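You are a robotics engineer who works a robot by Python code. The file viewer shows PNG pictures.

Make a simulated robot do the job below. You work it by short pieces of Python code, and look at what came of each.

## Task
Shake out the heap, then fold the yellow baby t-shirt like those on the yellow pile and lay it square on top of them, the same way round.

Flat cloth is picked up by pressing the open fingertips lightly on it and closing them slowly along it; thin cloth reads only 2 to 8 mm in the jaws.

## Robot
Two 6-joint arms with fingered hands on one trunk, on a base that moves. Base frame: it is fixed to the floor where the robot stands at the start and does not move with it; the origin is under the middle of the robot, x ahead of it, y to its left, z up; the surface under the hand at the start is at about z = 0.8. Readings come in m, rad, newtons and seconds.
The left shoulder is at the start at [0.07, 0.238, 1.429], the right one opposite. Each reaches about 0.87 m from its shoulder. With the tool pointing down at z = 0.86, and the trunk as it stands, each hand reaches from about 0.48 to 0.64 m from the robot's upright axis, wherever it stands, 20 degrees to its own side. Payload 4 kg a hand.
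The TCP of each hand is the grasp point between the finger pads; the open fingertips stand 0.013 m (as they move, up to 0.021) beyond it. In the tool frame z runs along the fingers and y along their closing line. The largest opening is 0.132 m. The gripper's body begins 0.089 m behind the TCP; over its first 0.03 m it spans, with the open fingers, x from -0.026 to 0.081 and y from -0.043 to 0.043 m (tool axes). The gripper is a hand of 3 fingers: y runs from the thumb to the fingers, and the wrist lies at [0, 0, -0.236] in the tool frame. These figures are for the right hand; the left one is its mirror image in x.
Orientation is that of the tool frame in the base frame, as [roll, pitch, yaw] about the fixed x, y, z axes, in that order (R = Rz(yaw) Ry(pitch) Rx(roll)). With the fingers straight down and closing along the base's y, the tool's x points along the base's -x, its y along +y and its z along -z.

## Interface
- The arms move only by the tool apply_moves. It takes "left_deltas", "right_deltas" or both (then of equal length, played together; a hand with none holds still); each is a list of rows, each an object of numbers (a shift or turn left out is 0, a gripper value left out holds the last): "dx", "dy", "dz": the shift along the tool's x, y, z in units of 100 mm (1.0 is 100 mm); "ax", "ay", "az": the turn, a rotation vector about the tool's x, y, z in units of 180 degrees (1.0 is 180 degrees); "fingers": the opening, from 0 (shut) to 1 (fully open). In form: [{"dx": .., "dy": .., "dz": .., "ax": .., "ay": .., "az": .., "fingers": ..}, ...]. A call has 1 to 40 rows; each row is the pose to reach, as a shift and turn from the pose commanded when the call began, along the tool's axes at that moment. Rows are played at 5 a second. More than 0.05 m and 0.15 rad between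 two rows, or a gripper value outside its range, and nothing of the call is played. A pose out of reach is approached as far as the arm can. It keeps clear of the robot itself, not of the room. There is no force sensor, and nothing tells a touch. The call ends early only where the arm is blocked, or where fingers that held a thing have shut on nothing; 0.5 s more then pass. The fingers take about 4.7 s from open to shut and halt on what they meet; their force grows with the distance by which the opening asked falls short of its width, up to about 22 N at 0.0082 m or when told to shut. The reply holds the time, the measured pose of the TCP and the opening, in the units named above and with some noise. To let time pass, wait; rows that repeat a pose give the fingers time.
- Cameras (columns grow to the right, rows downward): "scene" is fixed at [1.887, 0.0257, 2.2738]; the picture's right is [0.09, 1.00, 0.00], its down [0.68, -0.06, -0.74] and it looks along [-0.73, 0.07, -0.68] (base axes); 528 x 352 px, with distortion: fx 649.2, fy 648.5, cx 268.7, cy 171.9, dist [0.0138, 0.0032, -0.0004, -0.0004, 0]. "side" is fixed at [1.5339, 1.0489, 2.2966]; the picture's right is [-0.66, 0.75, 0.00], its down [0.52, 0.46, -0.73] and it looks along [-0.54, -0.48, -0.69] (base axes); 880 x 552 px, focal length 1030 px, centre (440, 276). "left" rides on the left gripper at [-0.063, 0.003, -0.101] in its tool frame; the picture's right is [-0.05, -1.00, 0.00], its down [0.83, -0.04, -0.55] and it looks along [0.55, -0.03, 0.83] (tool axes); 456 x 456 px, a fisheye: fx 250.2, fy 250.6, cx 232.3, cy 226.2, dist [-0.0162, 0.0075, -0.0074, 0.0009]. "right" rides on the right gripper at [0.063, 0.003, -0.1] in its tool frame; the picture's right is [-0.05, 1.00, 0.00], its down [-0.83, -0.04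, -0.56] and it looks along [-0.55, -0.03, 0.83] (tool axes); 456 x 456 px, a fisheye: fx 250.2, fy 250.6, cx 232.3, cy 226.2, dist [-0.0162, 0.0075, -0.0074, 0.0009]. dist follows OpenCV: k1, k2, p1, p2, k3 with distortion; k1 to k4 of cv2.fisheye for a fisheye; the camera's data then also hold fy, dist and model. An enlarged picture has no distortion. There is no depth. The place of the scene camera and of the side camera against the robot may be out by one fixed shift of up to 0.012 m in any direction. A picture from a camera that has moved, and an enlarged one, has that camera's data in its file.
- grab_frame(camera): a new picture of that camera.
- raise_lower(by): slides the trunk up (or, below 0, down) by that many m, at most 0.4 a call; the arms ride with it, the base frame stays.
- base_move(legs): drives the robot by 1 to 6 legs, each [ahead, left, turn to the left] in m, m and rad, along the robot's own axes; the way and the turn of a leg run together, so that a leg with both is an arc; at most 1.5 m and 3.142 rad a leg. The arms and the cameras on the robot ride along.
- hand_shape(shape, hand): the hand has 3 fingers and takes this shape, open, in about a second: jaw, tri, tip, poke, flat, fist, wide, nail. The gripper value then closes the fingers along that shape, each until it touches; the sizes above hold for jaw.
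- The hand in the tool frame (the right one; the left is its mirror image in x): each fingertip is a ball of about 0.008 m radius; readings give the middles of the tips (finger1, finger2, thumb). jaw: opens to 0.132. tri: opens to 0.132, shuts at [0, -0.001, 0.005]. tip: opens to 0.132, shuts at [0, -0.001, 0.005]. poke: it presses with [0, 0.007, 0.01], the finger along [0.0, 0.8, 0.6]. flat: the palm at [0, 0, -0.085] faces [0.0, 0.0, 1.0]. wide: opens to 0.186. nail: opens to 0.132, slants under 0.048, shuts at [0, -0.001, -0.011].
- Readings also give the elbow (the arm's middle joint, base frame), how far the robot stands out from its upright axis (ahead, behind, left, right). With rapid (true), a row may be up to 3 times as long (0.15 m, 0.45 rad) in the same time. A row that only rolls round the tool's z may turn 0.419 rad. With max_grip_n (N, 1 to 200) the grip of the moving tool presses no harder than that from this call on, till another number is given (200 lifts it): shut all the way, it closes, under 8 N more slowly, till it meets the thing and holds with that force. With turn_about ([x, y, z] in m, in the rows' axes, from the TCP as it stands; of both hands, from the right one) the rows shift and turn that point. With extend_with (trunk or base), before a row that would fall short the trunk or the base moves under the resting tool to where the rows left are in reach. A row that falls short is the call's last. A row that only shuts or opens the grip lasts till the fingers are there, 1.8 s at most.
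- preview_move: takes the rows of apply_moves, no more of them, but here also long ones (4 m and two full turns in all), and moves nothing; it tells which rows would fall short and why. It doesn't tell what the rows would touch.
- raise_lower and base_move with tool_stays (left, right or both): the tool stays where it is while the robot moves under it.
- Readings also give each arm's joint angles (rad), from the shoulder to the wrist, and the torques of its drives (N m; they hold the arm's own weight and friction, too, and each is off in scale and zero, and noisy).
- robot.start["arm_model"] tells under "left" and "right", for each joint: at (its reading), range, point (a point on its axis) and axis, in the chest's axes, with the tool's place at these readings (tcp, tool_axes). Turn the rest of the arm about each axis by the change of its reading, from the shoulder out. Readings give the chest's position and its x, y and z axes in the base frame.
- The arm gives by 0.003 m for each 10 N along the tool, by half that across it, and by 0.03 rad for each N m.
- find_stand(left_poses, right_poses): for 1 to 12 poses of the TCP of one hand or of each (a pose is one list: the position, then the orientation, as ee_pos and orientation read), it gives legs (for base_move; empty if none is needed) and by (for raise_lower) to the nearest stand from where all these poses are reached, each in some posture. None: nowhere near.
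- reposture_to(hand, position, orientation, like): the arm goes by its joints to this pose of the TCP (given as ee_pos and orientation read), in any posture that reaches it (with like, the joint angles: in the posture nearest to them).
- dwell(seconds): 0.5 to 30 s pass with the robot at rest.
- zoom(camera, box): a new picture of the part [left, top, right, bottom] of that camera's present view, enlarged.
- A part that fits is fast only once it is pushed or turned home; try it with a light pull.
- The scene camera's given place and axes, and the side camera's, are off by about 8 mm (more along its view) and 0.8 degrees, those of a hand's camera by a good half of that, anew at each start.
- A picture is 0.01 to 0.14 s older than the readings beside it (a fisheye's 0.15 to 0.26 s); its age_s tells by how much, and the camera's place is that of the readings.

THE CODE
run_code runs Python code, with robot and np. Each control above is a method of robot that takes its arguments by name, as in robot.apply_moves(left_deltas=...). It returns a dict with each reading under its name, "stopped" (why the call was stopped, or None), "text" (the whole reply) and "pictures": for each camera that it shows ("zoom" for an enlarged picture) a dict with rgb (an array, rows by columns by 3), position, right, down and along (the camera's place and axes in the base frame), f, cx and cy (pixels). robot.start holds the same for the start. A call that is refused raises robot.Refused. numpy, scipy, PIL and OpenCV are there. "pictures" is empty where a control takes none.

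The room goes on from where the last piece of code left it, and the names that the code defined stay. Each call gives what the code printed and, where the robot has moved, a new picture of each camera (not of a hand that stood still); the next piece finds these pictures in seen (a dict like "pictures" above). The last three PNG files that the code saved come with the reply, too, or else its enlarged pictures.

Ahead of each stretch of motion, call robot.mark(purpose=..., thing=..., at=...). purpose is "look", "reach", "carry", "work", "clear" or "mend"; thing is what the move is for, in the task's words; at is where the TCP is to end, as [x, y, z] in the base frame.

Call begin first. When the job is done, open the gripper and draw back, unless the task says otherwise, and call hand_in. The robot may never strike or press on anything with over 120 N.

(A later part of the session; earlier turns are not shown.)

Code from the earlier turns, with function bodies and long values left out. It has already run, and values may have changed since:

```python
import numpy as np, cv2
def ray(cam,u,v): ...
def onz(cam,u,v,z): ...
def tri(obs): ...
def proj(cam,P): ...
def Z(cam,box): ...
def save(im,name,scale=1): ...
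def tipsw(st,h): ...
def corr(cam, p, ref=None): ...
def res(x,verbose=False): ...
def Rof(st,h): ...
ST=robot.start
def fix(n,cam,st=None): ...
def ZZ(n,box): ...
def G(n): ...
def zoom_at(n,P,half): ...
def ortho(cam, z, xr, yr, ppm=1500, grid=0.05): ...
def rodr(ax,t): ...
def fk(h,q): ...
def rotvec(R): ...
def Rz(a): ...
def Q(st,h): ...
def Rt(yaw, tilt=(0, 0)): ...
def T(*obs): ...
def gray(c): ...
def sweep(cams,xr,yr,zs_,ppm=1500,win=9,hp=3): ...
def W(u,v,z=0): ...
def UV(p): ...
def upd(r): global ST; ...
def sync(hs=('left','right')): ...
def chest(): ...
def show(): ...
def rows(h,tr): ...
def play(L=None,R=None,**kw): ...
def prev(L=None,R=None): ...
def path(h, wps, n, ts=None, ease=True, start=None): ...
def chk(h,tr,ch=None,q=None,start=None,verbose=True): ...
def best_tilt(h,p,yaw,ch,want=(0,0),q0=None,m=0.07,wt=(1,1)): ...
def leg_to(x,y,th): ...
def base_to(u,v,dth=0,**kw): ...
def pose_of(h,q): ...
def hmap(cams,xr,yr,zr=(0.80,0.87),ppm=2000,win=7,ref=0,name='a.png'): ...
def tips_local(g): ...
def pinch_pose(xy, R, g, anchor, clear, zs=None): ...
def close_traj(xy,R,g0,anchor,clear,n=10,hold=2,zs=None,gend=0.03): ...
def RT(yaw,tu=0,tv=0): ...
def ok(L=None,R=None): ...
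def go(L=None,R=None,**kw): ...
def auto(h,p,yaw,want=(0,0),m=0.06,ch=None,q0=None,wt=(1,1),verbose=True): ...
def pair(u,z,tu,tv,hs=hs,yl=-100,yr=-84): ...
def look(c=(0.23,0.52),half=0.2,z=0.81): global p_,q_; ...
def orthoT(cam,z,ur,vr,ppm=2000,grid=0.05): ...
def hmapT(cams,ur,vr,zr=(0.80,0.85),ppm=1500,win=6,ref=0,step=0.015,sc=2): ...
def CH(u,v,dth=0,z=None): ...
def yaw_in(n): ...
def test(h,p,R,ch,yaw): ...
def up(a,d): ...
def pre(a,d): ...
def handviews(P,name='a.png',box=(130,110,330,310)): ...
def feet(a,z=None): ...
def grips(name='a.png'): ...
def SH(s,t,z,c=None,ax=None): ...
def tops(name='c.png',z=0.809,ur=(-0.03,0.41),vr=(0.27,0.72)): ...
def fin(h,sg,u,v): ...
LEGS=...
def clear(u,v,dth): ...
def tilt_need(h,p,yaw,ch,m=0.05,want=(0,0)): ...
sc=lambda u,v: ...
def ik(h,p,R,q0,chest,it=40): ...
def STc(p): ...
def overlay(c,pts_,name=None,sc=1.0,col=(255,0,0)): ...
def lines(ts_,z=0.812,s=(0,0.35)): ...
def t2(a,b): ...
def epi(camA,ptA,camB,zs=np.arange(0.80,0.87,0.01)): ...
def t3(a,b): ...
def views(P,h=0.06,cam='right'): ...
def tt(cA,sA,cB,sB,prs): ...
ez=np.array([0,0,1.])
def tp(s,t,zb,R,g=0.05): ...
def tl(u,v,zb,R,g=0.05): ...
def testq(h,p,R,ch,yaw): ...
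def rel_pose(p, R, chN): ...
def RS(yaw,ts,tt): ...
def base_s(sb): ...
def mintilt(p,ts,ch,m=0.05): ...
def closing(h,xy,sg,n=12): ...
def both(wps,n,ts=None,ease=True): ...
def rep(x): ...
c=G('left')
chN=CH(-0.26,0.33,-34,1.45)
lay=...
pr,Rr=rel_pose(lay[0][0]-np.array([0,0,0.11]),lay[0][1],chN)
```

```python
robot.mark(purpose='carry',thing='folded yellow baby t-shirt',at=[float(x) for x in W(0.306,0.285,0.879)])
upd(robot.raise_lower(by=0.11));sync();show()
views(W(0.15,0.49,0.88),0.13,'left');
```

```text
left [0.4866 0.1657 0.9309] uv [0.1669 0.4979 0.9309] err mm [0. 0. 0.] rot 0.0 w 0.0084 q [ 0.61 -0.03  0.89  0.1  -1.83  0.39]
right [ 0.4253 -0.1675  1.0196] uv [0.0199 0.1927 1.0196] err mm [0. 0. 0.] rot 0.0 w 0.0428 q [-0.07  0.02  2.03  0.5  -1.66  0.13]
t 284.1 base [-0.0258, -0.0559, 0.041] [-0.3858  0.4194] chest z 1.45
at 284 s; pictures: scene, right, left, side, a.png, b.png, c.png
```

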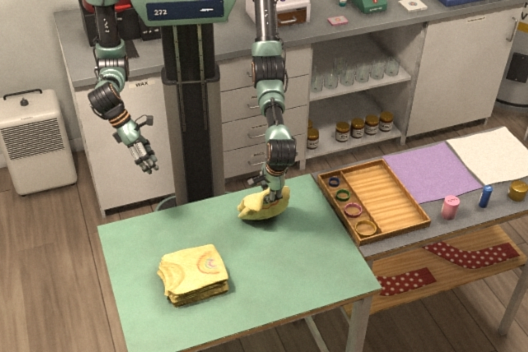

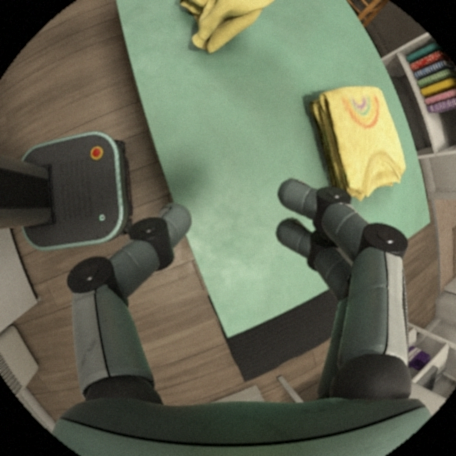

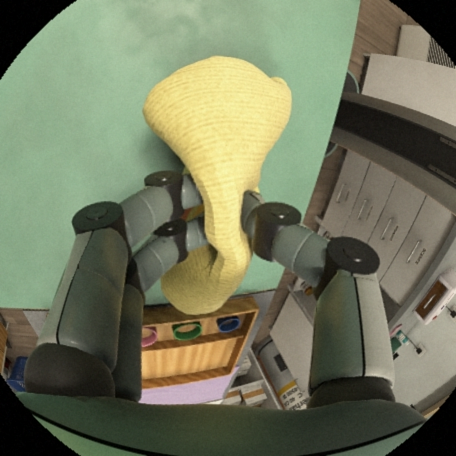

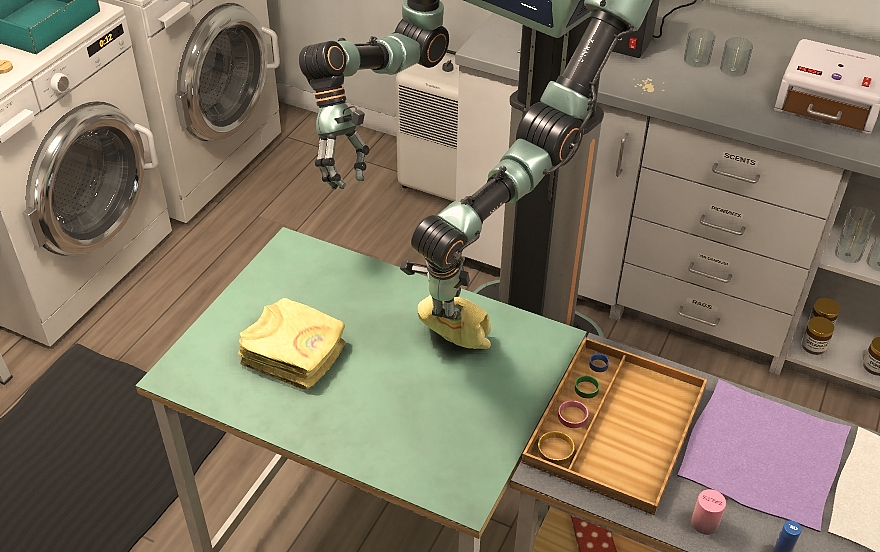

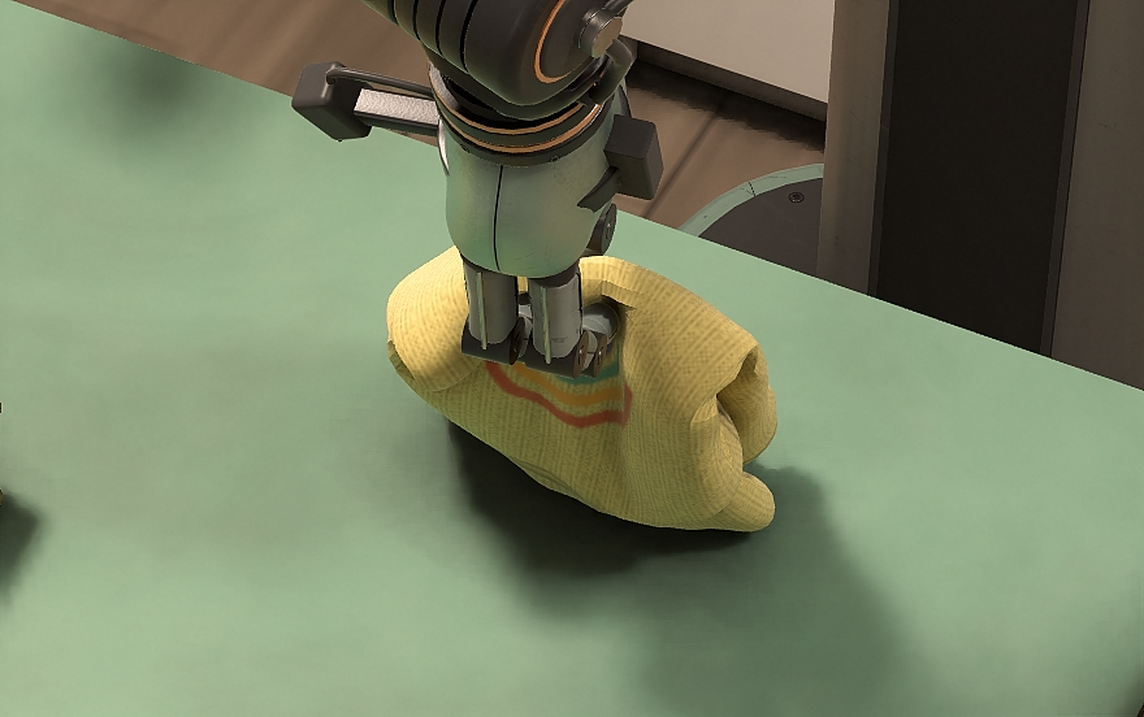

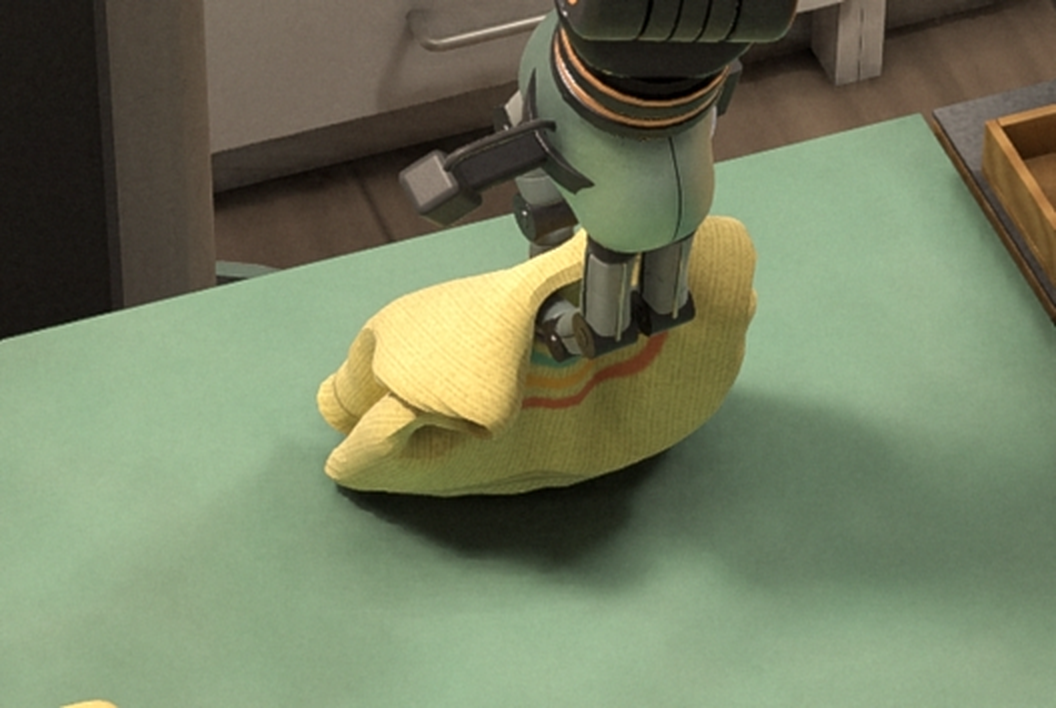

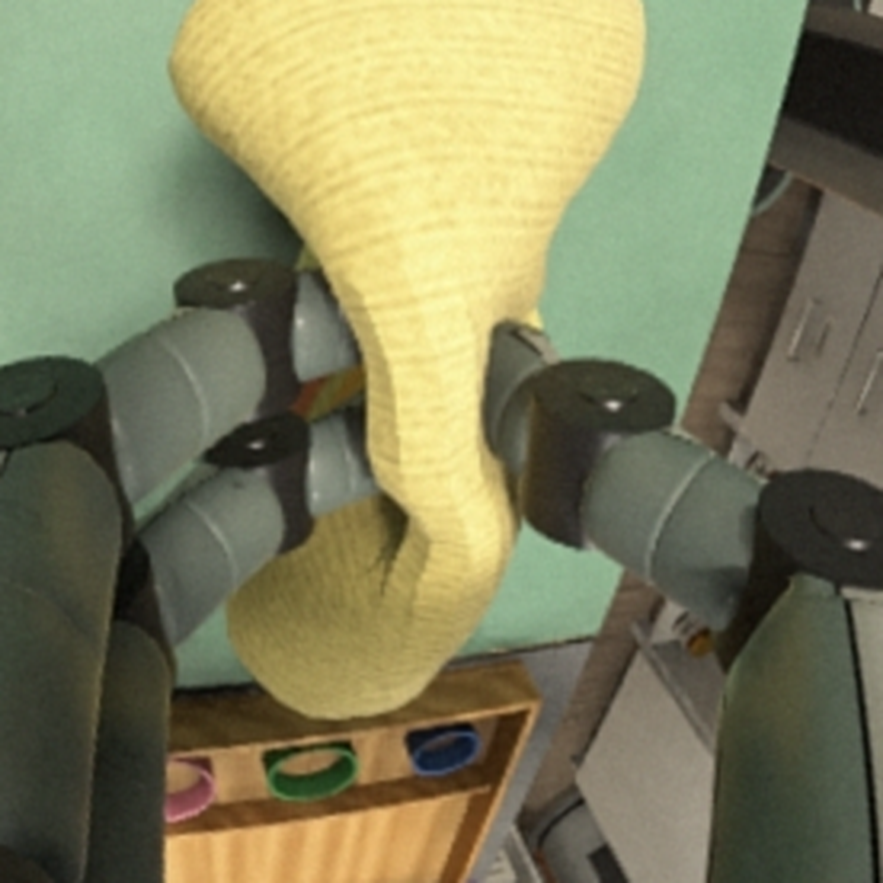

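```python
chN=CH(-0.26,0.33,-34)
pr,Rr=rel_pose(W(0.306,0.12,1.025),RT(-180,0,-12),chN)
print(np.round(UV(pr),3))
L=path('left',[(W(0.18,0.495,0.99),RT(-86,-8,-2),None),(W(0.205,0.465,1.022),RT(-120,-2,-6),None),(pr,Rr,None)],17,ts=[0.3,0.64,1.0])
if ok(L):
    pass
```

```text
[0.225 0.428 1.025]
left n 17 step 0.012 rot 0.137 dq 0.13 margin 0.08 (6, 4) err 0.0001 bad [] q [ 0.52 -0.13  1.36  0.06 -1.75 -0.91]
at 284 s; pictures: scene, side
```

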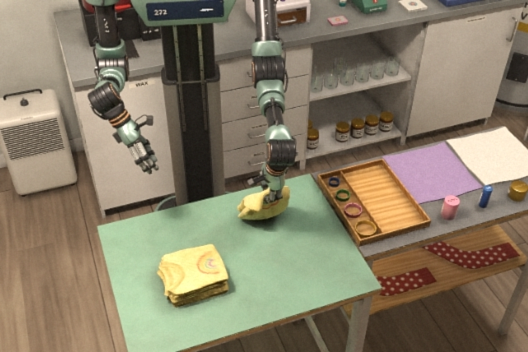

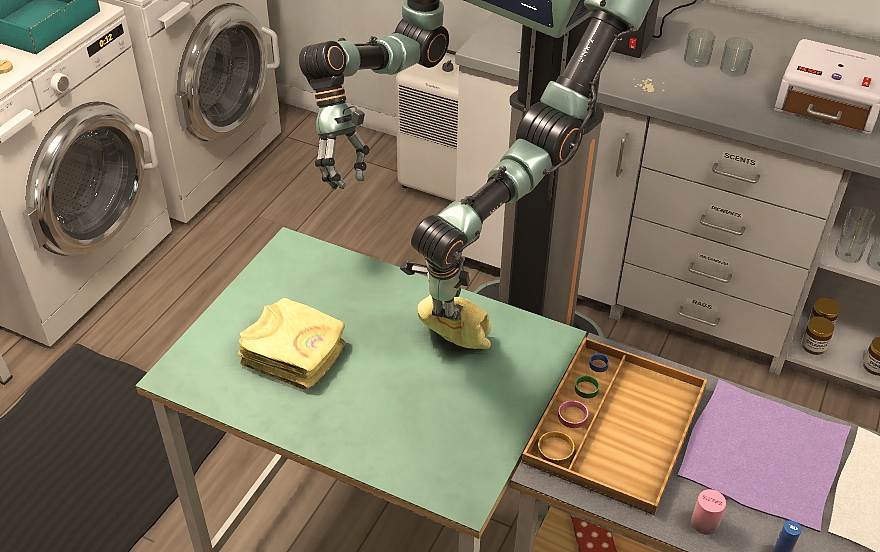

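```python
go(L)
views(np.array(ST['left_ee_pos'])-0.06*ez,0.14,'right');
c=G('right');save(c['rgb'],'c.png',2)
```

```text
left n 17 step 0.012 rot 0.137 dq 0.13 margin 0.08 (6, 4) err 0.0001 bad [] q [ 0.52 -0.13  1.36  0.06 -1.75 -0.91]
left [0.5602 0.1132 1.026 ] uv [0.2241 0.4278 1.026 ] err mm [-0.8 -0.4  1. ] rot 0.4 w 0.0076 q [ 0.51 -0.13  1.38  0.06 -1.76 -0.9 ]
right [ 0.4252 -0.1676  1.0204] uv [0.0197 0.1926 1.0204] err mm [-0.1 -0.1  0.8] rot 0.0 w 0.0428 q [-0.07  0.02  2.03  0.5  -1.66  0.13]
t 288.4 base [-0.0258, -0.0559, 0.041] [-0.3858  0.4194] chest z 1.45
at 290 s; pictures: scene, left, side, a.png, b.png, c.png
```

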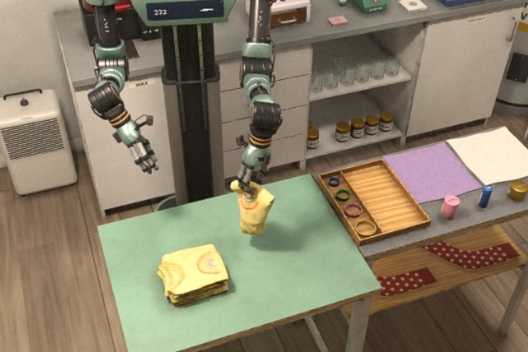

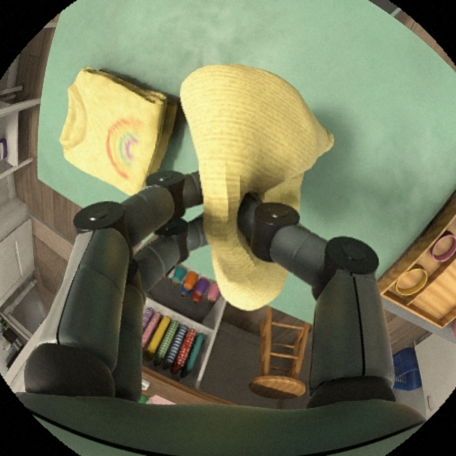

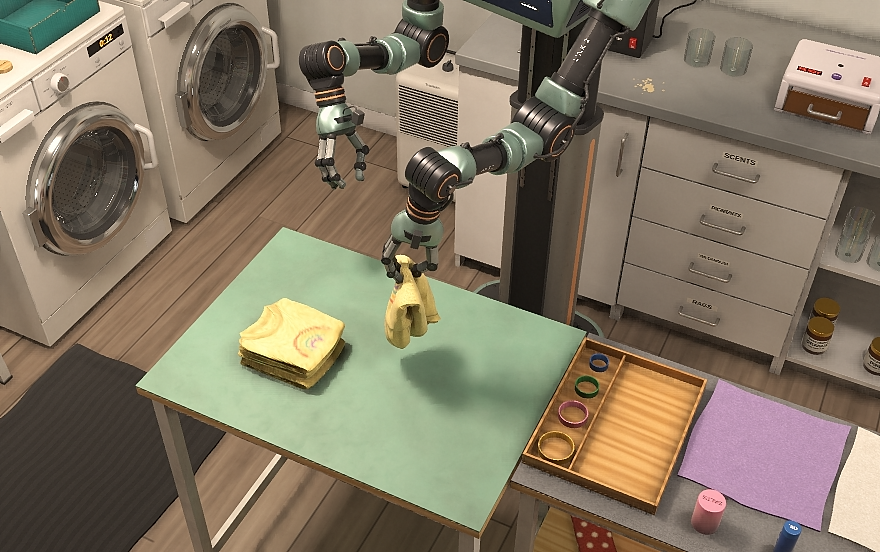

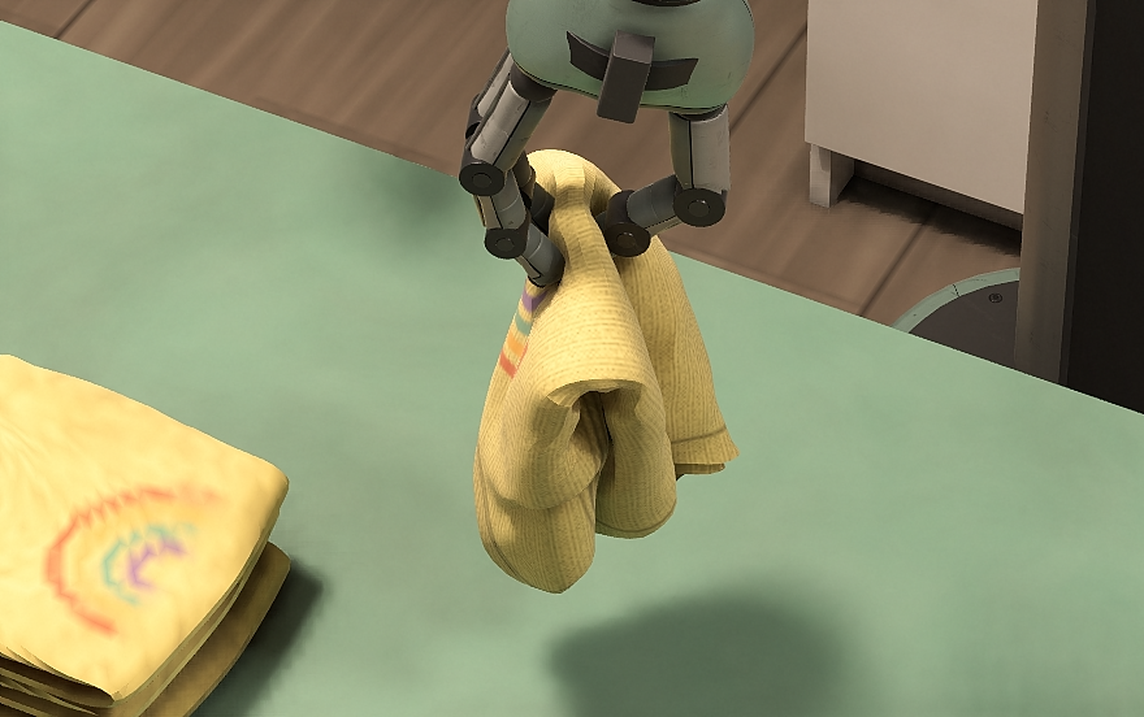

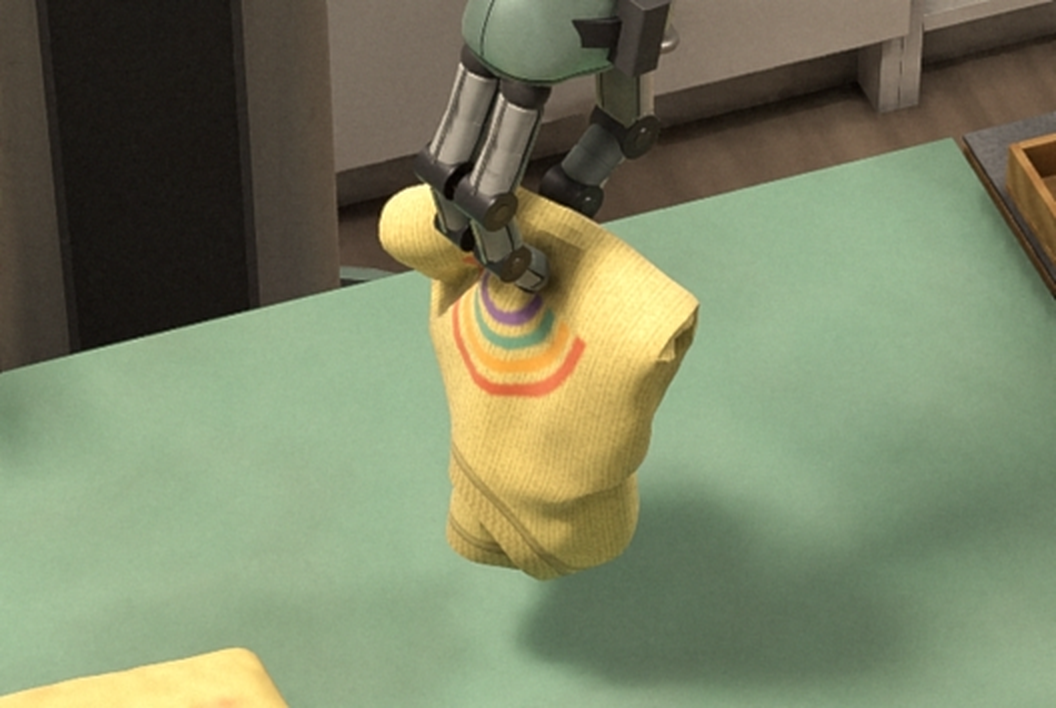

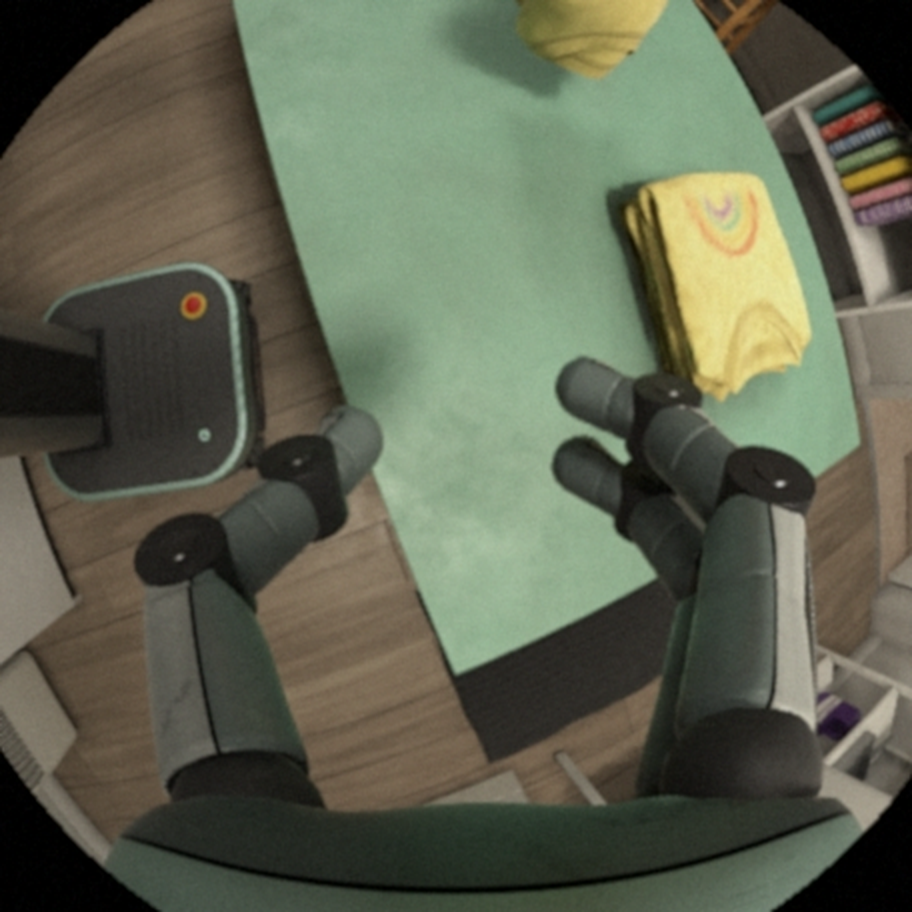

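```python
P=np.array(ST['left_ee_pos'])-0.06*ez
a=zoom_at('side',P,0.105);b=zoom_at('scene',P,0.105);c=G('right')
save(a['rgb'],'a.png',1.3);save(b['rgb'],'b.png',2)
z=robot.zoom(camera='right',box=[210,0,390,120])['pictures']['zoom']
save(z['rgb'],'c.png',2)
print(a['rgb'].shape,b['rgb'].shape,z['rgb'].shape)
```

```text
(552, 880, 3) (354, 528, 3) (456, 456, 3)
at 290 s; pictures: a.png, b.png, c.png
```

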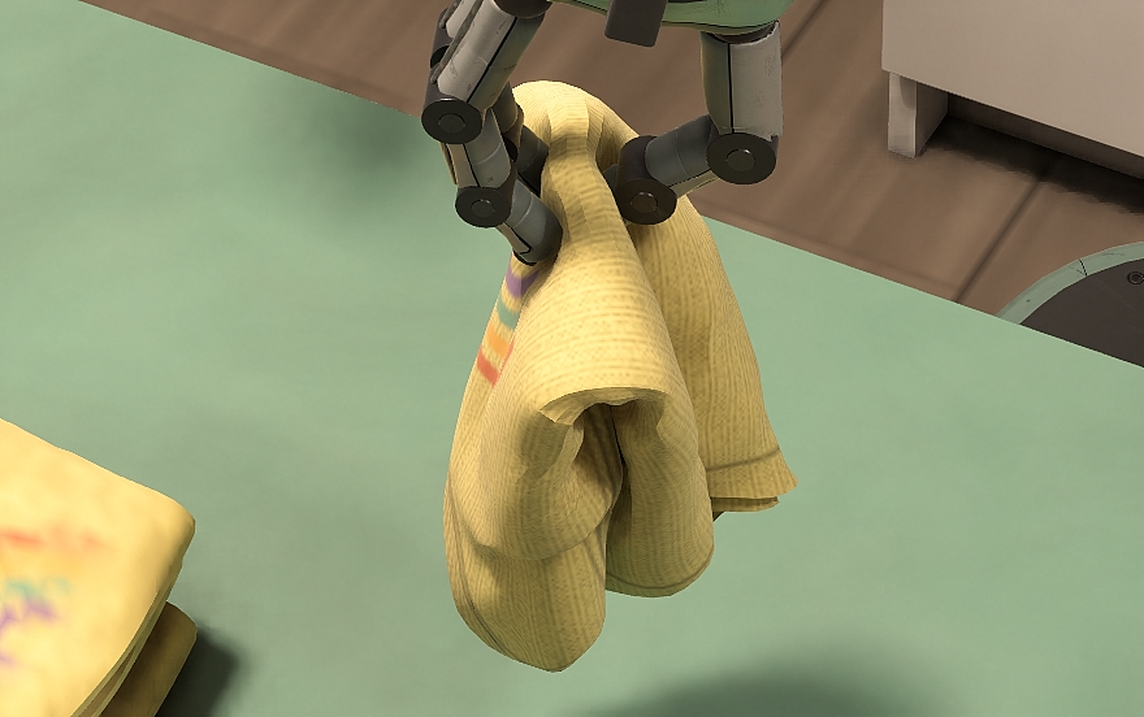

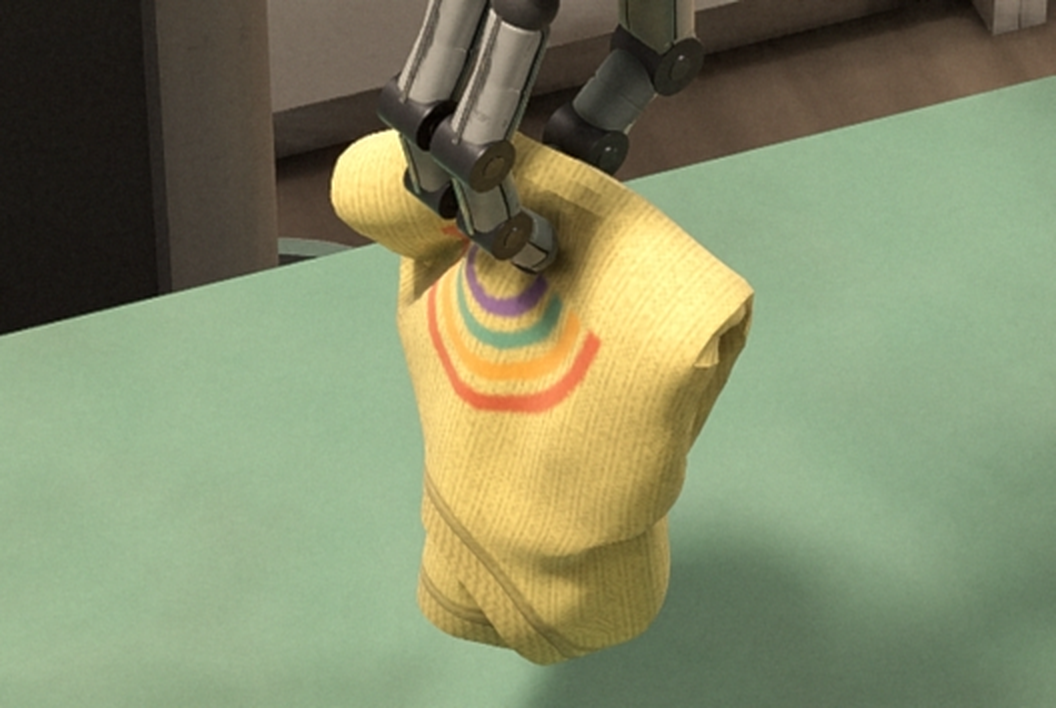

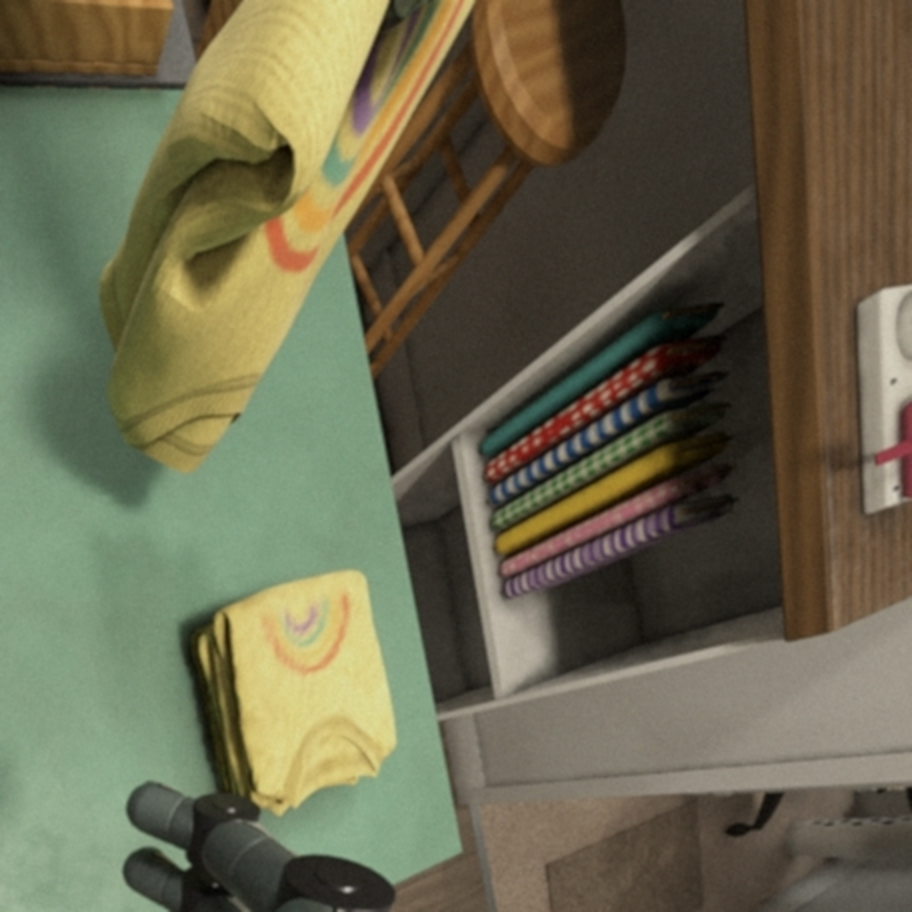

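```python
tt(b,2,a,1.3,[((550,665),(500,650)),((610,650),(555,672)),((752,290),(660,392)),((700,363),(545,412)),((594,337),(492,382)),((668,512),(607,520))]);
zr=fix('right',z) if 'fix' in globals() else z
tt(b,2,zr,2,[((550,665),(190,470)),((425,600),(135,440)),((512,405),(300,266))]);
```

```text
(550, 665) (500, 650) uv [0.2616 0.4201 0.8715] st [ 0.2261 -0.09    0.8715] [1. 1.]
(610, 650) (555, 672) uv [0.2625 0.4392 0.8721] st [ 0.2296 -0.0712  0.8721] [0.9 0.9]
(752, 290) (660, 392) uv [0.2704 0.4805 1.0168] st [ 0.2429 -0.0313  1.0168] [0.1 0.1]
(700, 363) (545, 412) uv [0.2928 0.4557 1.017 ] st [ 0.2617 -0.0589  1.017 ] [0.6 0.6]
(594, 337) (492, 382) uv [0.2759 0.4316 1.0117] st [ 0.2418 -0.0806  1.0117] [5.7 5.7]
(668, 512) (607, 520) uv [0.2623 0.4556 0.9356] st [ 0.2315 -0.0549  0.9356] [7.5 7.5]
(550, 665) (190, 470) uv [0.249  0.4171 0.8494] st [ 0.2132 -0.0913  0.8494] [9.5 9.5]
(425, 600) (135, 440) uv [0.2023 0.41   0.8571] st [ 0.166  -0.0921  0.8571] [13.2 13.2]
(512, 405) (300, 266) uv [0.2394 0.414  0.9592] st [ 0.2033 -0.093   0.9592] [3.9 3.9]
at 290 s; pictures: none, as the robot has not moved
```

```python
for st_ in [(-0.26,0.33,-34),(-0.26,0.305,-34)]:
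    chN=CH(*st_,1.475)
    print(st_,clear(*st_))
    for p,R in [(W(0.306,0.095,0.99),RT(-180,0,-10))]+lay[1:]+[(W(0.306,0.288,0.882),RT(-180,0,-65))]: print(np.round(UV(p),3),testq('left',p,R,chN,-180))
upd(robot.raise_lower(by=0.025));sync()
base_to(-0.26,0.305,-34);show()
P=W(0.306,0.17,0.93)
a=zoom_at('side',P,0.16);b=zoom_at('scene',P,0.16)
save(a['rgb'],'a.png',1.3);save(b['rgb'],'b.png',2)
```

```text
(-0.26, 0.33, -34) 0.1418608987336027
[0.306 0.095 0.99 ] (array([ 0.57, -0.16,  1.08,  0.  , -1.55, -0.9 ]), np.float64(0.0), np.float64(0.07))
[0.306 0.135 0.985] (array([ 0.41, -0.05,  1.3 ,  0.21, -1.53, -0.95]), np.float64(0.0), np.float64(0.14))
[0.306 0.21  0.972] (array([ 0.15,  0.25,  1.48,  0.77, -1.31, -1.05]), np.float64(0.0), np.float64(0.41))
[0.306 0.262 0.93 ] (array([ 0.04,  0.4 ,  1.29,  1.26, -1.07, -1.41]), np.float64(0.0), np.float64(0.56))
[0.306 0.285 0.879] (array([ 0.12,  0.39,  0.91,  1.55, -1.05, -1.82]), np.float64(0.0), np.float64(0.55))
[0.306 0.335 0.885] (array([ 0.05,  0.48,  0.94,  1.66, -1.08, -1.86]), np.float64(0.0), np.float64(0.65))
[0.306 0.36  0.95 ] (array([-0.1 ,  0.63,  1.51,  1.2 , -1.13, -1.18]), np.float64(0.0), np.float64(0.8))
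[0.306 0.288 0.882] (array([ 0.22,  0.39,  0.63,  1.8 , -1.16, -2.12]), np.float64(0.0), np.float64(0.55))
(-0.26, 0.305, -34) 0.12788107614683403
[0.306 0.095 0.99 ] (array([ 0.51, -0.13,  1.18,  0.03, -1.59, -0.92]), np.float64(0.0), np.float64(0.09))
[0.306 0.135 0.985] (array([ 0.36, -0.  ,  1.38,  0.26, -1.56, -0.96]), np.float64(0.0), np.float64(0.17))
[0.306 0.21  0.972] (array([ 0.11,  0.31,  1.51,  0.84, -1.3 , -1.05]), np.float64(0.0), np.float64(0.48))
[0.306 0.262 0.93 ] (array([ 0.01,  0.45,  1.3 ,  1.33, -1.06, -1.43]), np.float64(0.0), np.float64(0.62))
[0.306 0.285 0.879] (array([ 0.09,  0.43,  0.91,  1.6 , -1.06, -1.85]), np.float64(0.0), np.float64(0.6))
[0.306 0.335 0.885] (array([ 0.03,  0.52,  0.92,  1.71, -1.1 , -1.9 ]), np.float64(0.0), np.float64(0.69))
[0.306 0.36  0.95 ] (array([-0.15,  0.7 ,  1.5 ,  1.29, -1.1 , -1.22]), np.float64(0.0), np.float64(0.86))
[0.306 0.288 0.882] (array([ 0.2 ,  0.42,  0.62,  1.83, -1.19, -2.14]), np.float64(0.0), np.float64(0.58))
left [ 0.7383 -0.1876  1.0502] uv [0.3165 0.0907 1.0502] err mm [0. 0. 0.] rot 0.0 w 0.0076 q [ 0.51 -0.13  1.38  0.06 -1.76 -0.91]
right [ 0.51   -0.4014  1.0447] uv [ 0.0398 -0.0553  1.0447] err mm [0. 0. 0.] rot 0.0 w 0.0428 q [-0.07  0.02  2.03  0.51 -1.66  0.13]
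t 292.8 base [0.1319, -0.1315, -0.324] [-0.2536  0.3048] chest z 1.4755
at 293 s; pictures: scene, right, left, side, a.png, b.png
```

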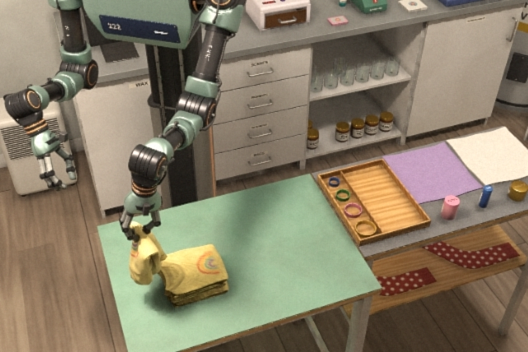

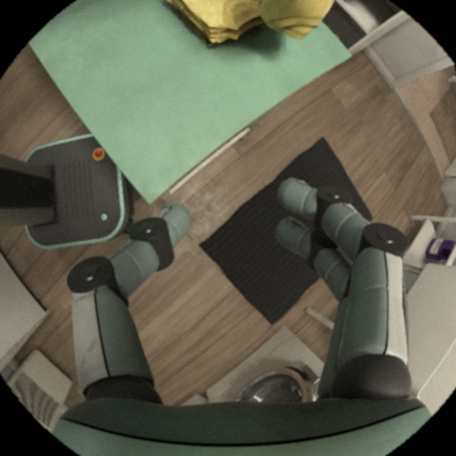

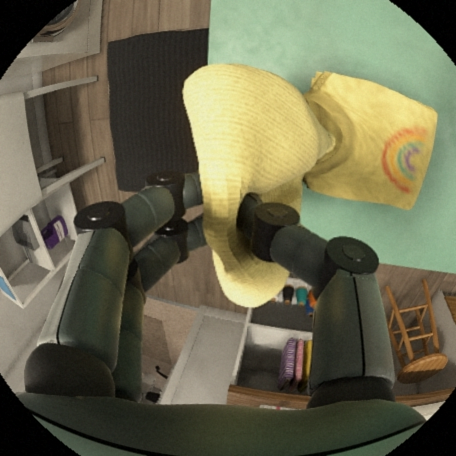

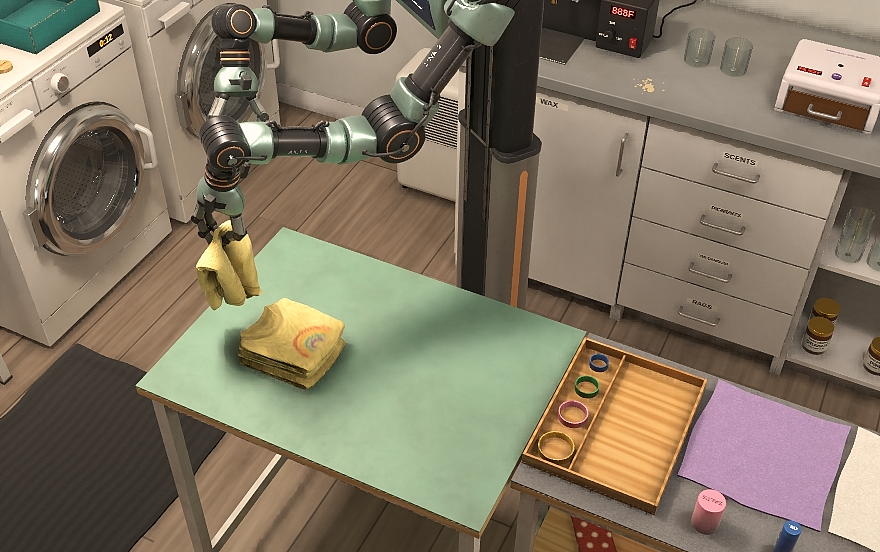

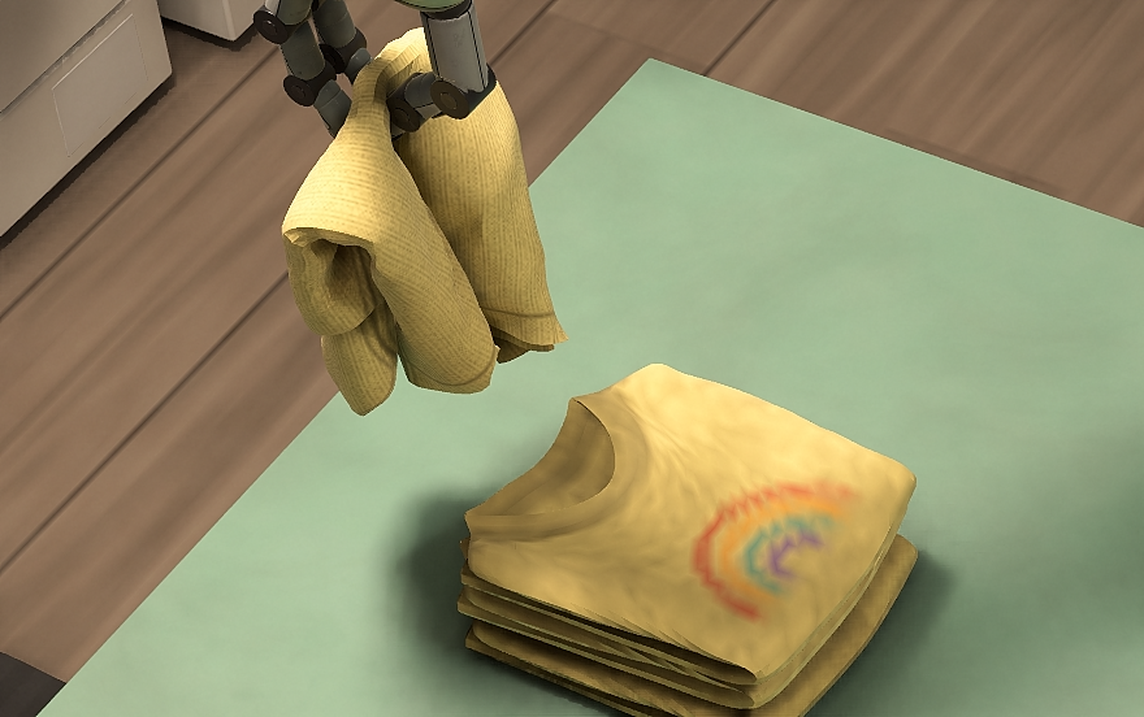

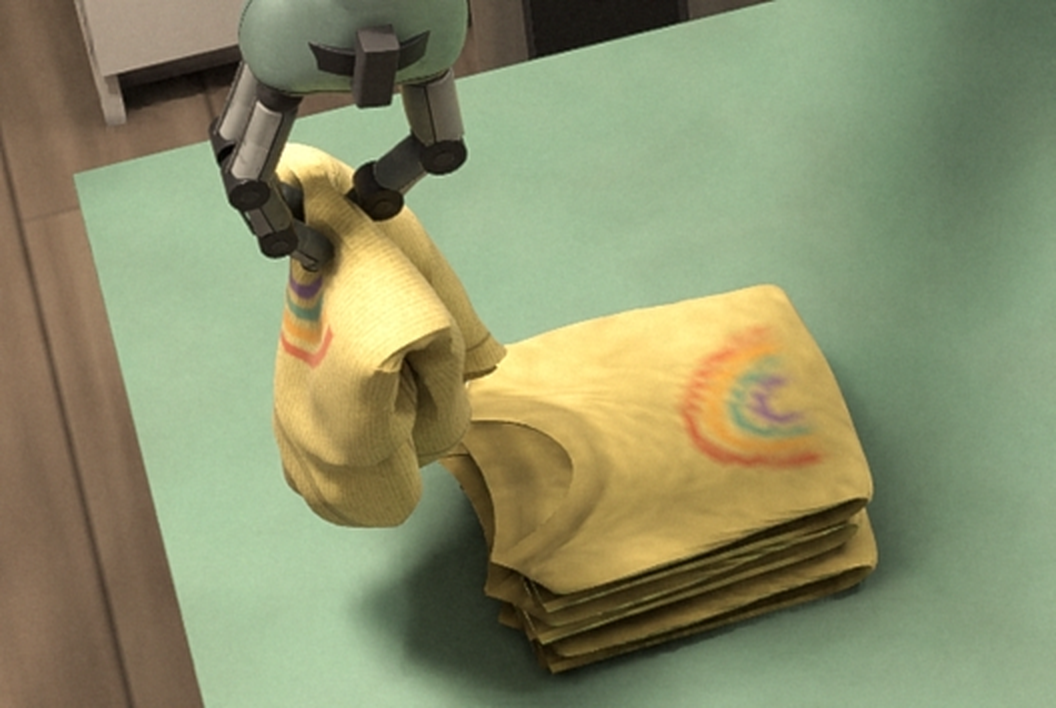

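```python
P=W(0.31,0.105,0.96)
a=zoom_at('side',P,0.10);b=zoom_at('scene',P,0.10)
save(a['rgb'],'a.png',1.3);save(b['rgb'],'b.png',2)
zr=fix('right',robot.zoom(camera='right',box=[230,0,350,60])['pictures']['zoom'])
save(zr['rgb'],'c.png',2)
```

```text
at 295 s; pictures: a.png, b.png, c.png
```

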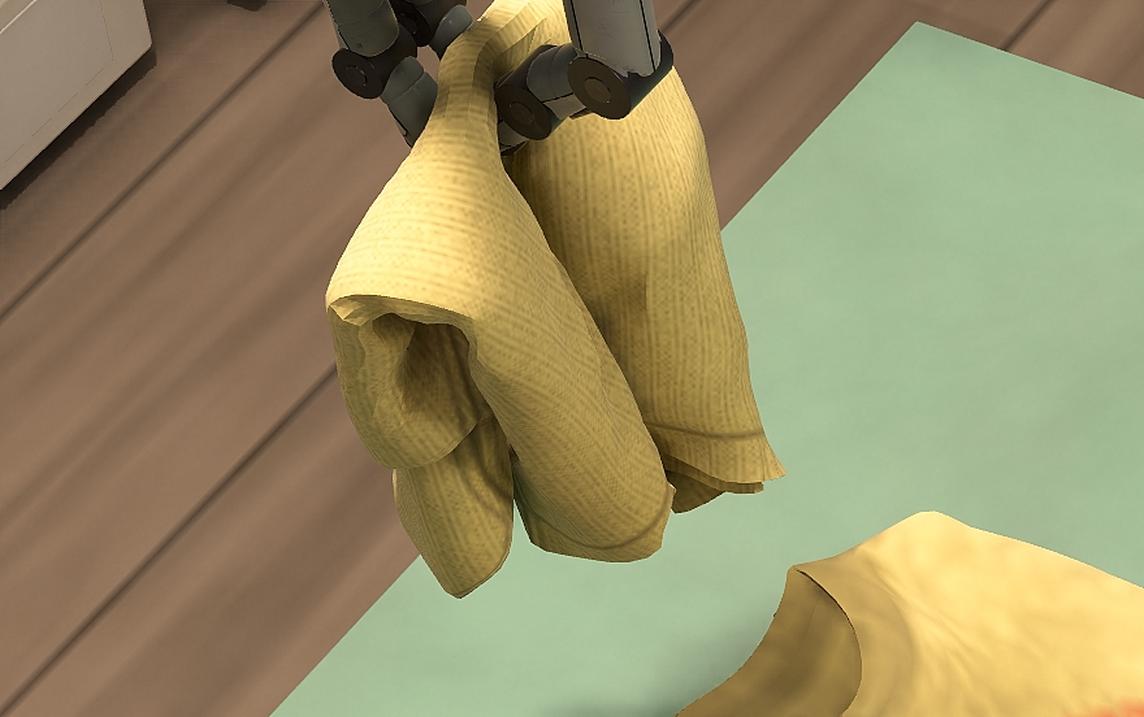

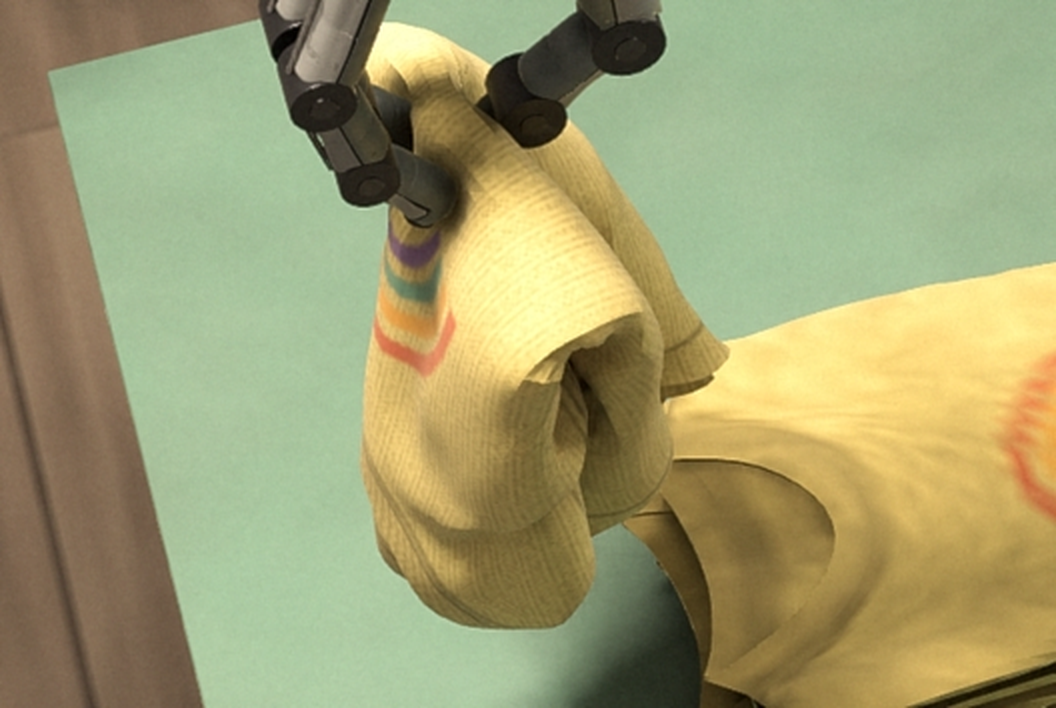

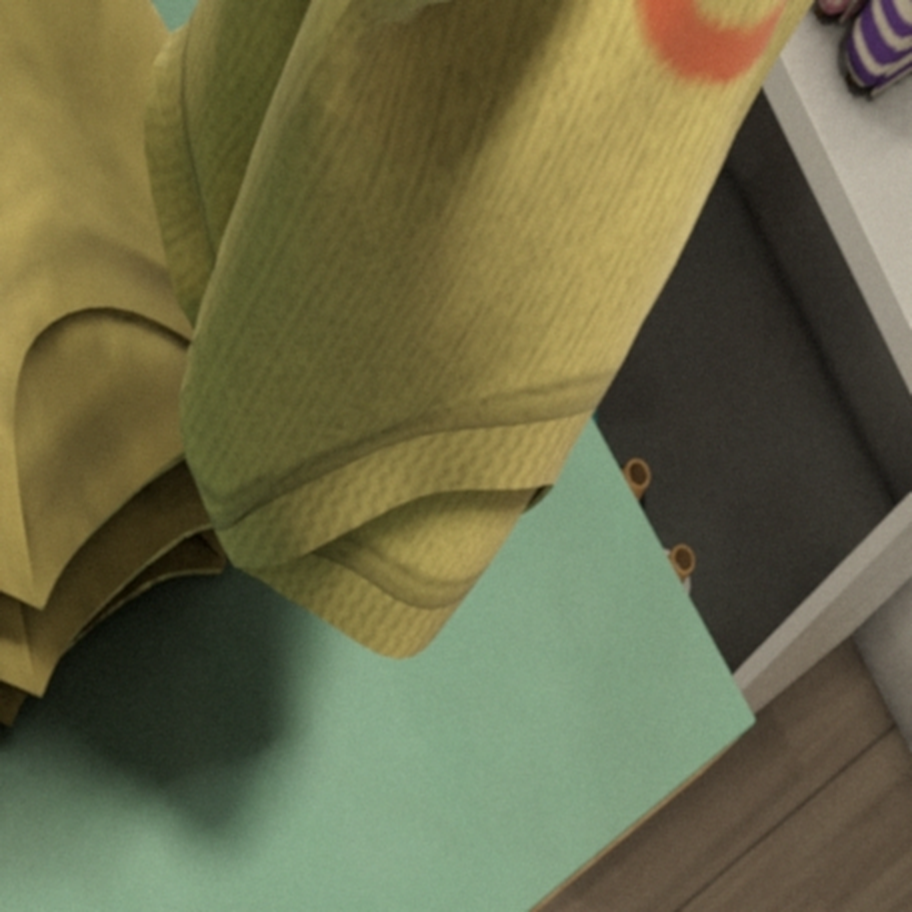

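```python
tt(b,2,a,1.3,[((729,347),(787,474)),((713,378),(762,488)),((668,402),(672,485)),((672,480),(660,550)),((560,626),(460,597)),((642,313),(472,320)),((527,380),(330,305)),((480,538),(400,467)),((592,533),(560,553))]);
print()
tt(b,2,zr,2,[((408,582),(405,657)),((385,555),(405,657)),((470,625),(405,657))]);
```

```text
(729, 347) (787, 474) uv [0.2965 0.1615 0.9279] st [ 0.226  -0.351   0.9279] [1.1 1.1]
(713, 378) (762, 488) uv [0.3007 0.1551 0.9226] st [ 0.2294 -0.3579  0.9226] [1.7 1.7]
(668, 402) (672, 485) uv [0.3183 0.1397 0.935 ] st [ 0.2447 -0.3755  0.935 ] [0.2 0.2]
(672, 480) (660, 550) uv [0.3251 0.1365 0.9125] st [ 0.251  -0.3796  0.9125] [1.3 1.3]
(560, 626) (460, 597) uv [0.3627 0.0957 0.9097] st [ 0.2828 -0.425   0.9097] [1.3 1.3]
(642, 313) (472, 320) uv [0.3733 0.1294 1.037 ] st [ 0.2978 -0.393   1.037 ] [1.1 1.1]
(527, 380) (330, 305) uv [0.3882 0.0959 1.0405] st [ 0.3081 -0.4283  1.0405] [1.4 1.4]
(480, 538) (400, 467) uv [0.3576 0.0793 0.9482] st [ 0.2756 -0.4406  0.9482] [1.1 1.1]
(592, 533) (560, 553) uv [0.3364 0.1112 0.9115] st [ 0.2588 -0.4061  0.9115] [0.3 0.3]

(408, 582) (405, 657) uv [0.3141 0.0606 0.8848] st [ 0.23   -0.4533  0.8848] [0.4 0.4]
(385, 555) (405, 657) uv [0.3074 0.0574 0.8912] st [ 0.2229 -0.4556  0.8912] [0.8 0.8]
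(470, 625) (405, 657) uv [0.3267 0.0695 0.873 ] st [ 0.2436 -0.4461  0.873 ] [5.3 5.3]
at 295 s; pictures: none, as the robot has not moved
```

```python
wp=[(W(0.306,-0.075,0.98),-12),(W(0.306,-0.06,0.88),-15),(W(0.306,-0.01,0.845),-30),(W(0.306,0.035,0.838),-40),(W(0.306,0.07,0.885),-40),(W(0.306,0.13,0.89),-45),(W(0.306,0.21,0.89),-50),(W(0.306,0.288,0.88),-55),(W(0.306,0.34,0.885),-55),(W(0.306,0.36,0.94),-35)]
for st_ in [(-0.26,0.15,-34,1.42),(-0.26,0.13,-25,1.42),(-0.26,0.08,-15,1.42),(-0.25,0.16,-34,1.40),(-0.26,0.10,-25,1.40)]:
    chN=CH(*st_);print(st_,'clear %.3f'%clear(*st_[:3]))
    print('  ',[(float(testq('left',p,RT(-180,0,t),chN,-180)[2]),float(testq('left',p,RT(-180,0,t),chN,-180)[1])) for p,t in wp])
s=G('side');save(s['rgb'],'a.png',1.3)
def floorpt(c,x,y,z=0):
    d=np.array(c['along'])+np.array(c['right'])*(x-c['cx'])/c['f']+np.array(c['down'])*(y-c['cy'])/c['f'];o=np.array(c['position']);return UV(o+d*(z-o[2])/d[2])
for xy in [(55,343),(172,235),(185,222),(280,130),(400,190),(10,383)]: print(xy,np.round(floorpt(s,*xy),2))
print(np.round(UV(ST['right_elbow']),3) if 'right_elbow' in ST else [k for k in ST])
```

```text
(-0.26, 0.15, -34, 1.42) clear 0.041
   [(0.08, 0.0), (0.12, 0.0), (0.26, 0.0001), (0.4, 0.0), (0.52, 0.0), (0.69, 0.0), (0.87, 0.0), (0.84, 0.0), (0.74, 0.0002), (0.5, 0.0001)]
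(-0.26, 0.13, -25, 1.42) clear 0.038
   [(-0.04, 0.0), (0.03, 0.0), (0.15, 0.0001), (0.27, 0.0), (0.36, 0.0), (0.52, 0.0002), (0.71, 0.0), (0.69, 0.0), (0.62, 0.0), (0.81, 0.0)]
(-0.26, 0.08, -15, 1.42) clear 0.026
   [(-0.13, 0.0002), (-0.04, 0.0), (0.09, 0.0001), (0.22, 0.0), (0.26, 0.0), (0.41, 0.0), (0.58, 0.0), (0.51, 0.0001), (0.08, 0.0047), (0.52, 0.0)]
(-0.25, 0.16, -34, 1.4) clear 0.039
   [(0.04, 0.0), (0.08, 0.0), (0.24, 0.0), (0.39, 0.0), (0.51, 0.0), (0.7, 0.0), (0.91, 0.0), (0.8, 0.0), (0.66, 0.0001), (0.19, 0.0058)]
(-0.26, 0.1, -25, 1.4) clear 0.026
   [(-0.02, 0.0), (0.03, 0.0), (0.19, 0.0), (0.34, 0.0), (0.44, 0.0), (0.62, 0.0), (0.78, 0.0001), (0.67, 0.0001), (0.58, 0.0), (0.84, 0.0)]
(55, 343) [ 0.01 -0.91  0.  ]
(172, 235) [-0.55 -0.89  0.  ]
(185, 222) [-0.63 -0.9   0.  ]
(280, 130) [-1.23 -0.9   0.  ]
(400, 190) [-1.11 -0.32  0.  ]
(10, 383) [ 0.19 -0.92  0.  ]
[-0.326  0.058  1.154]
at 295 s; pictures: a.png
```

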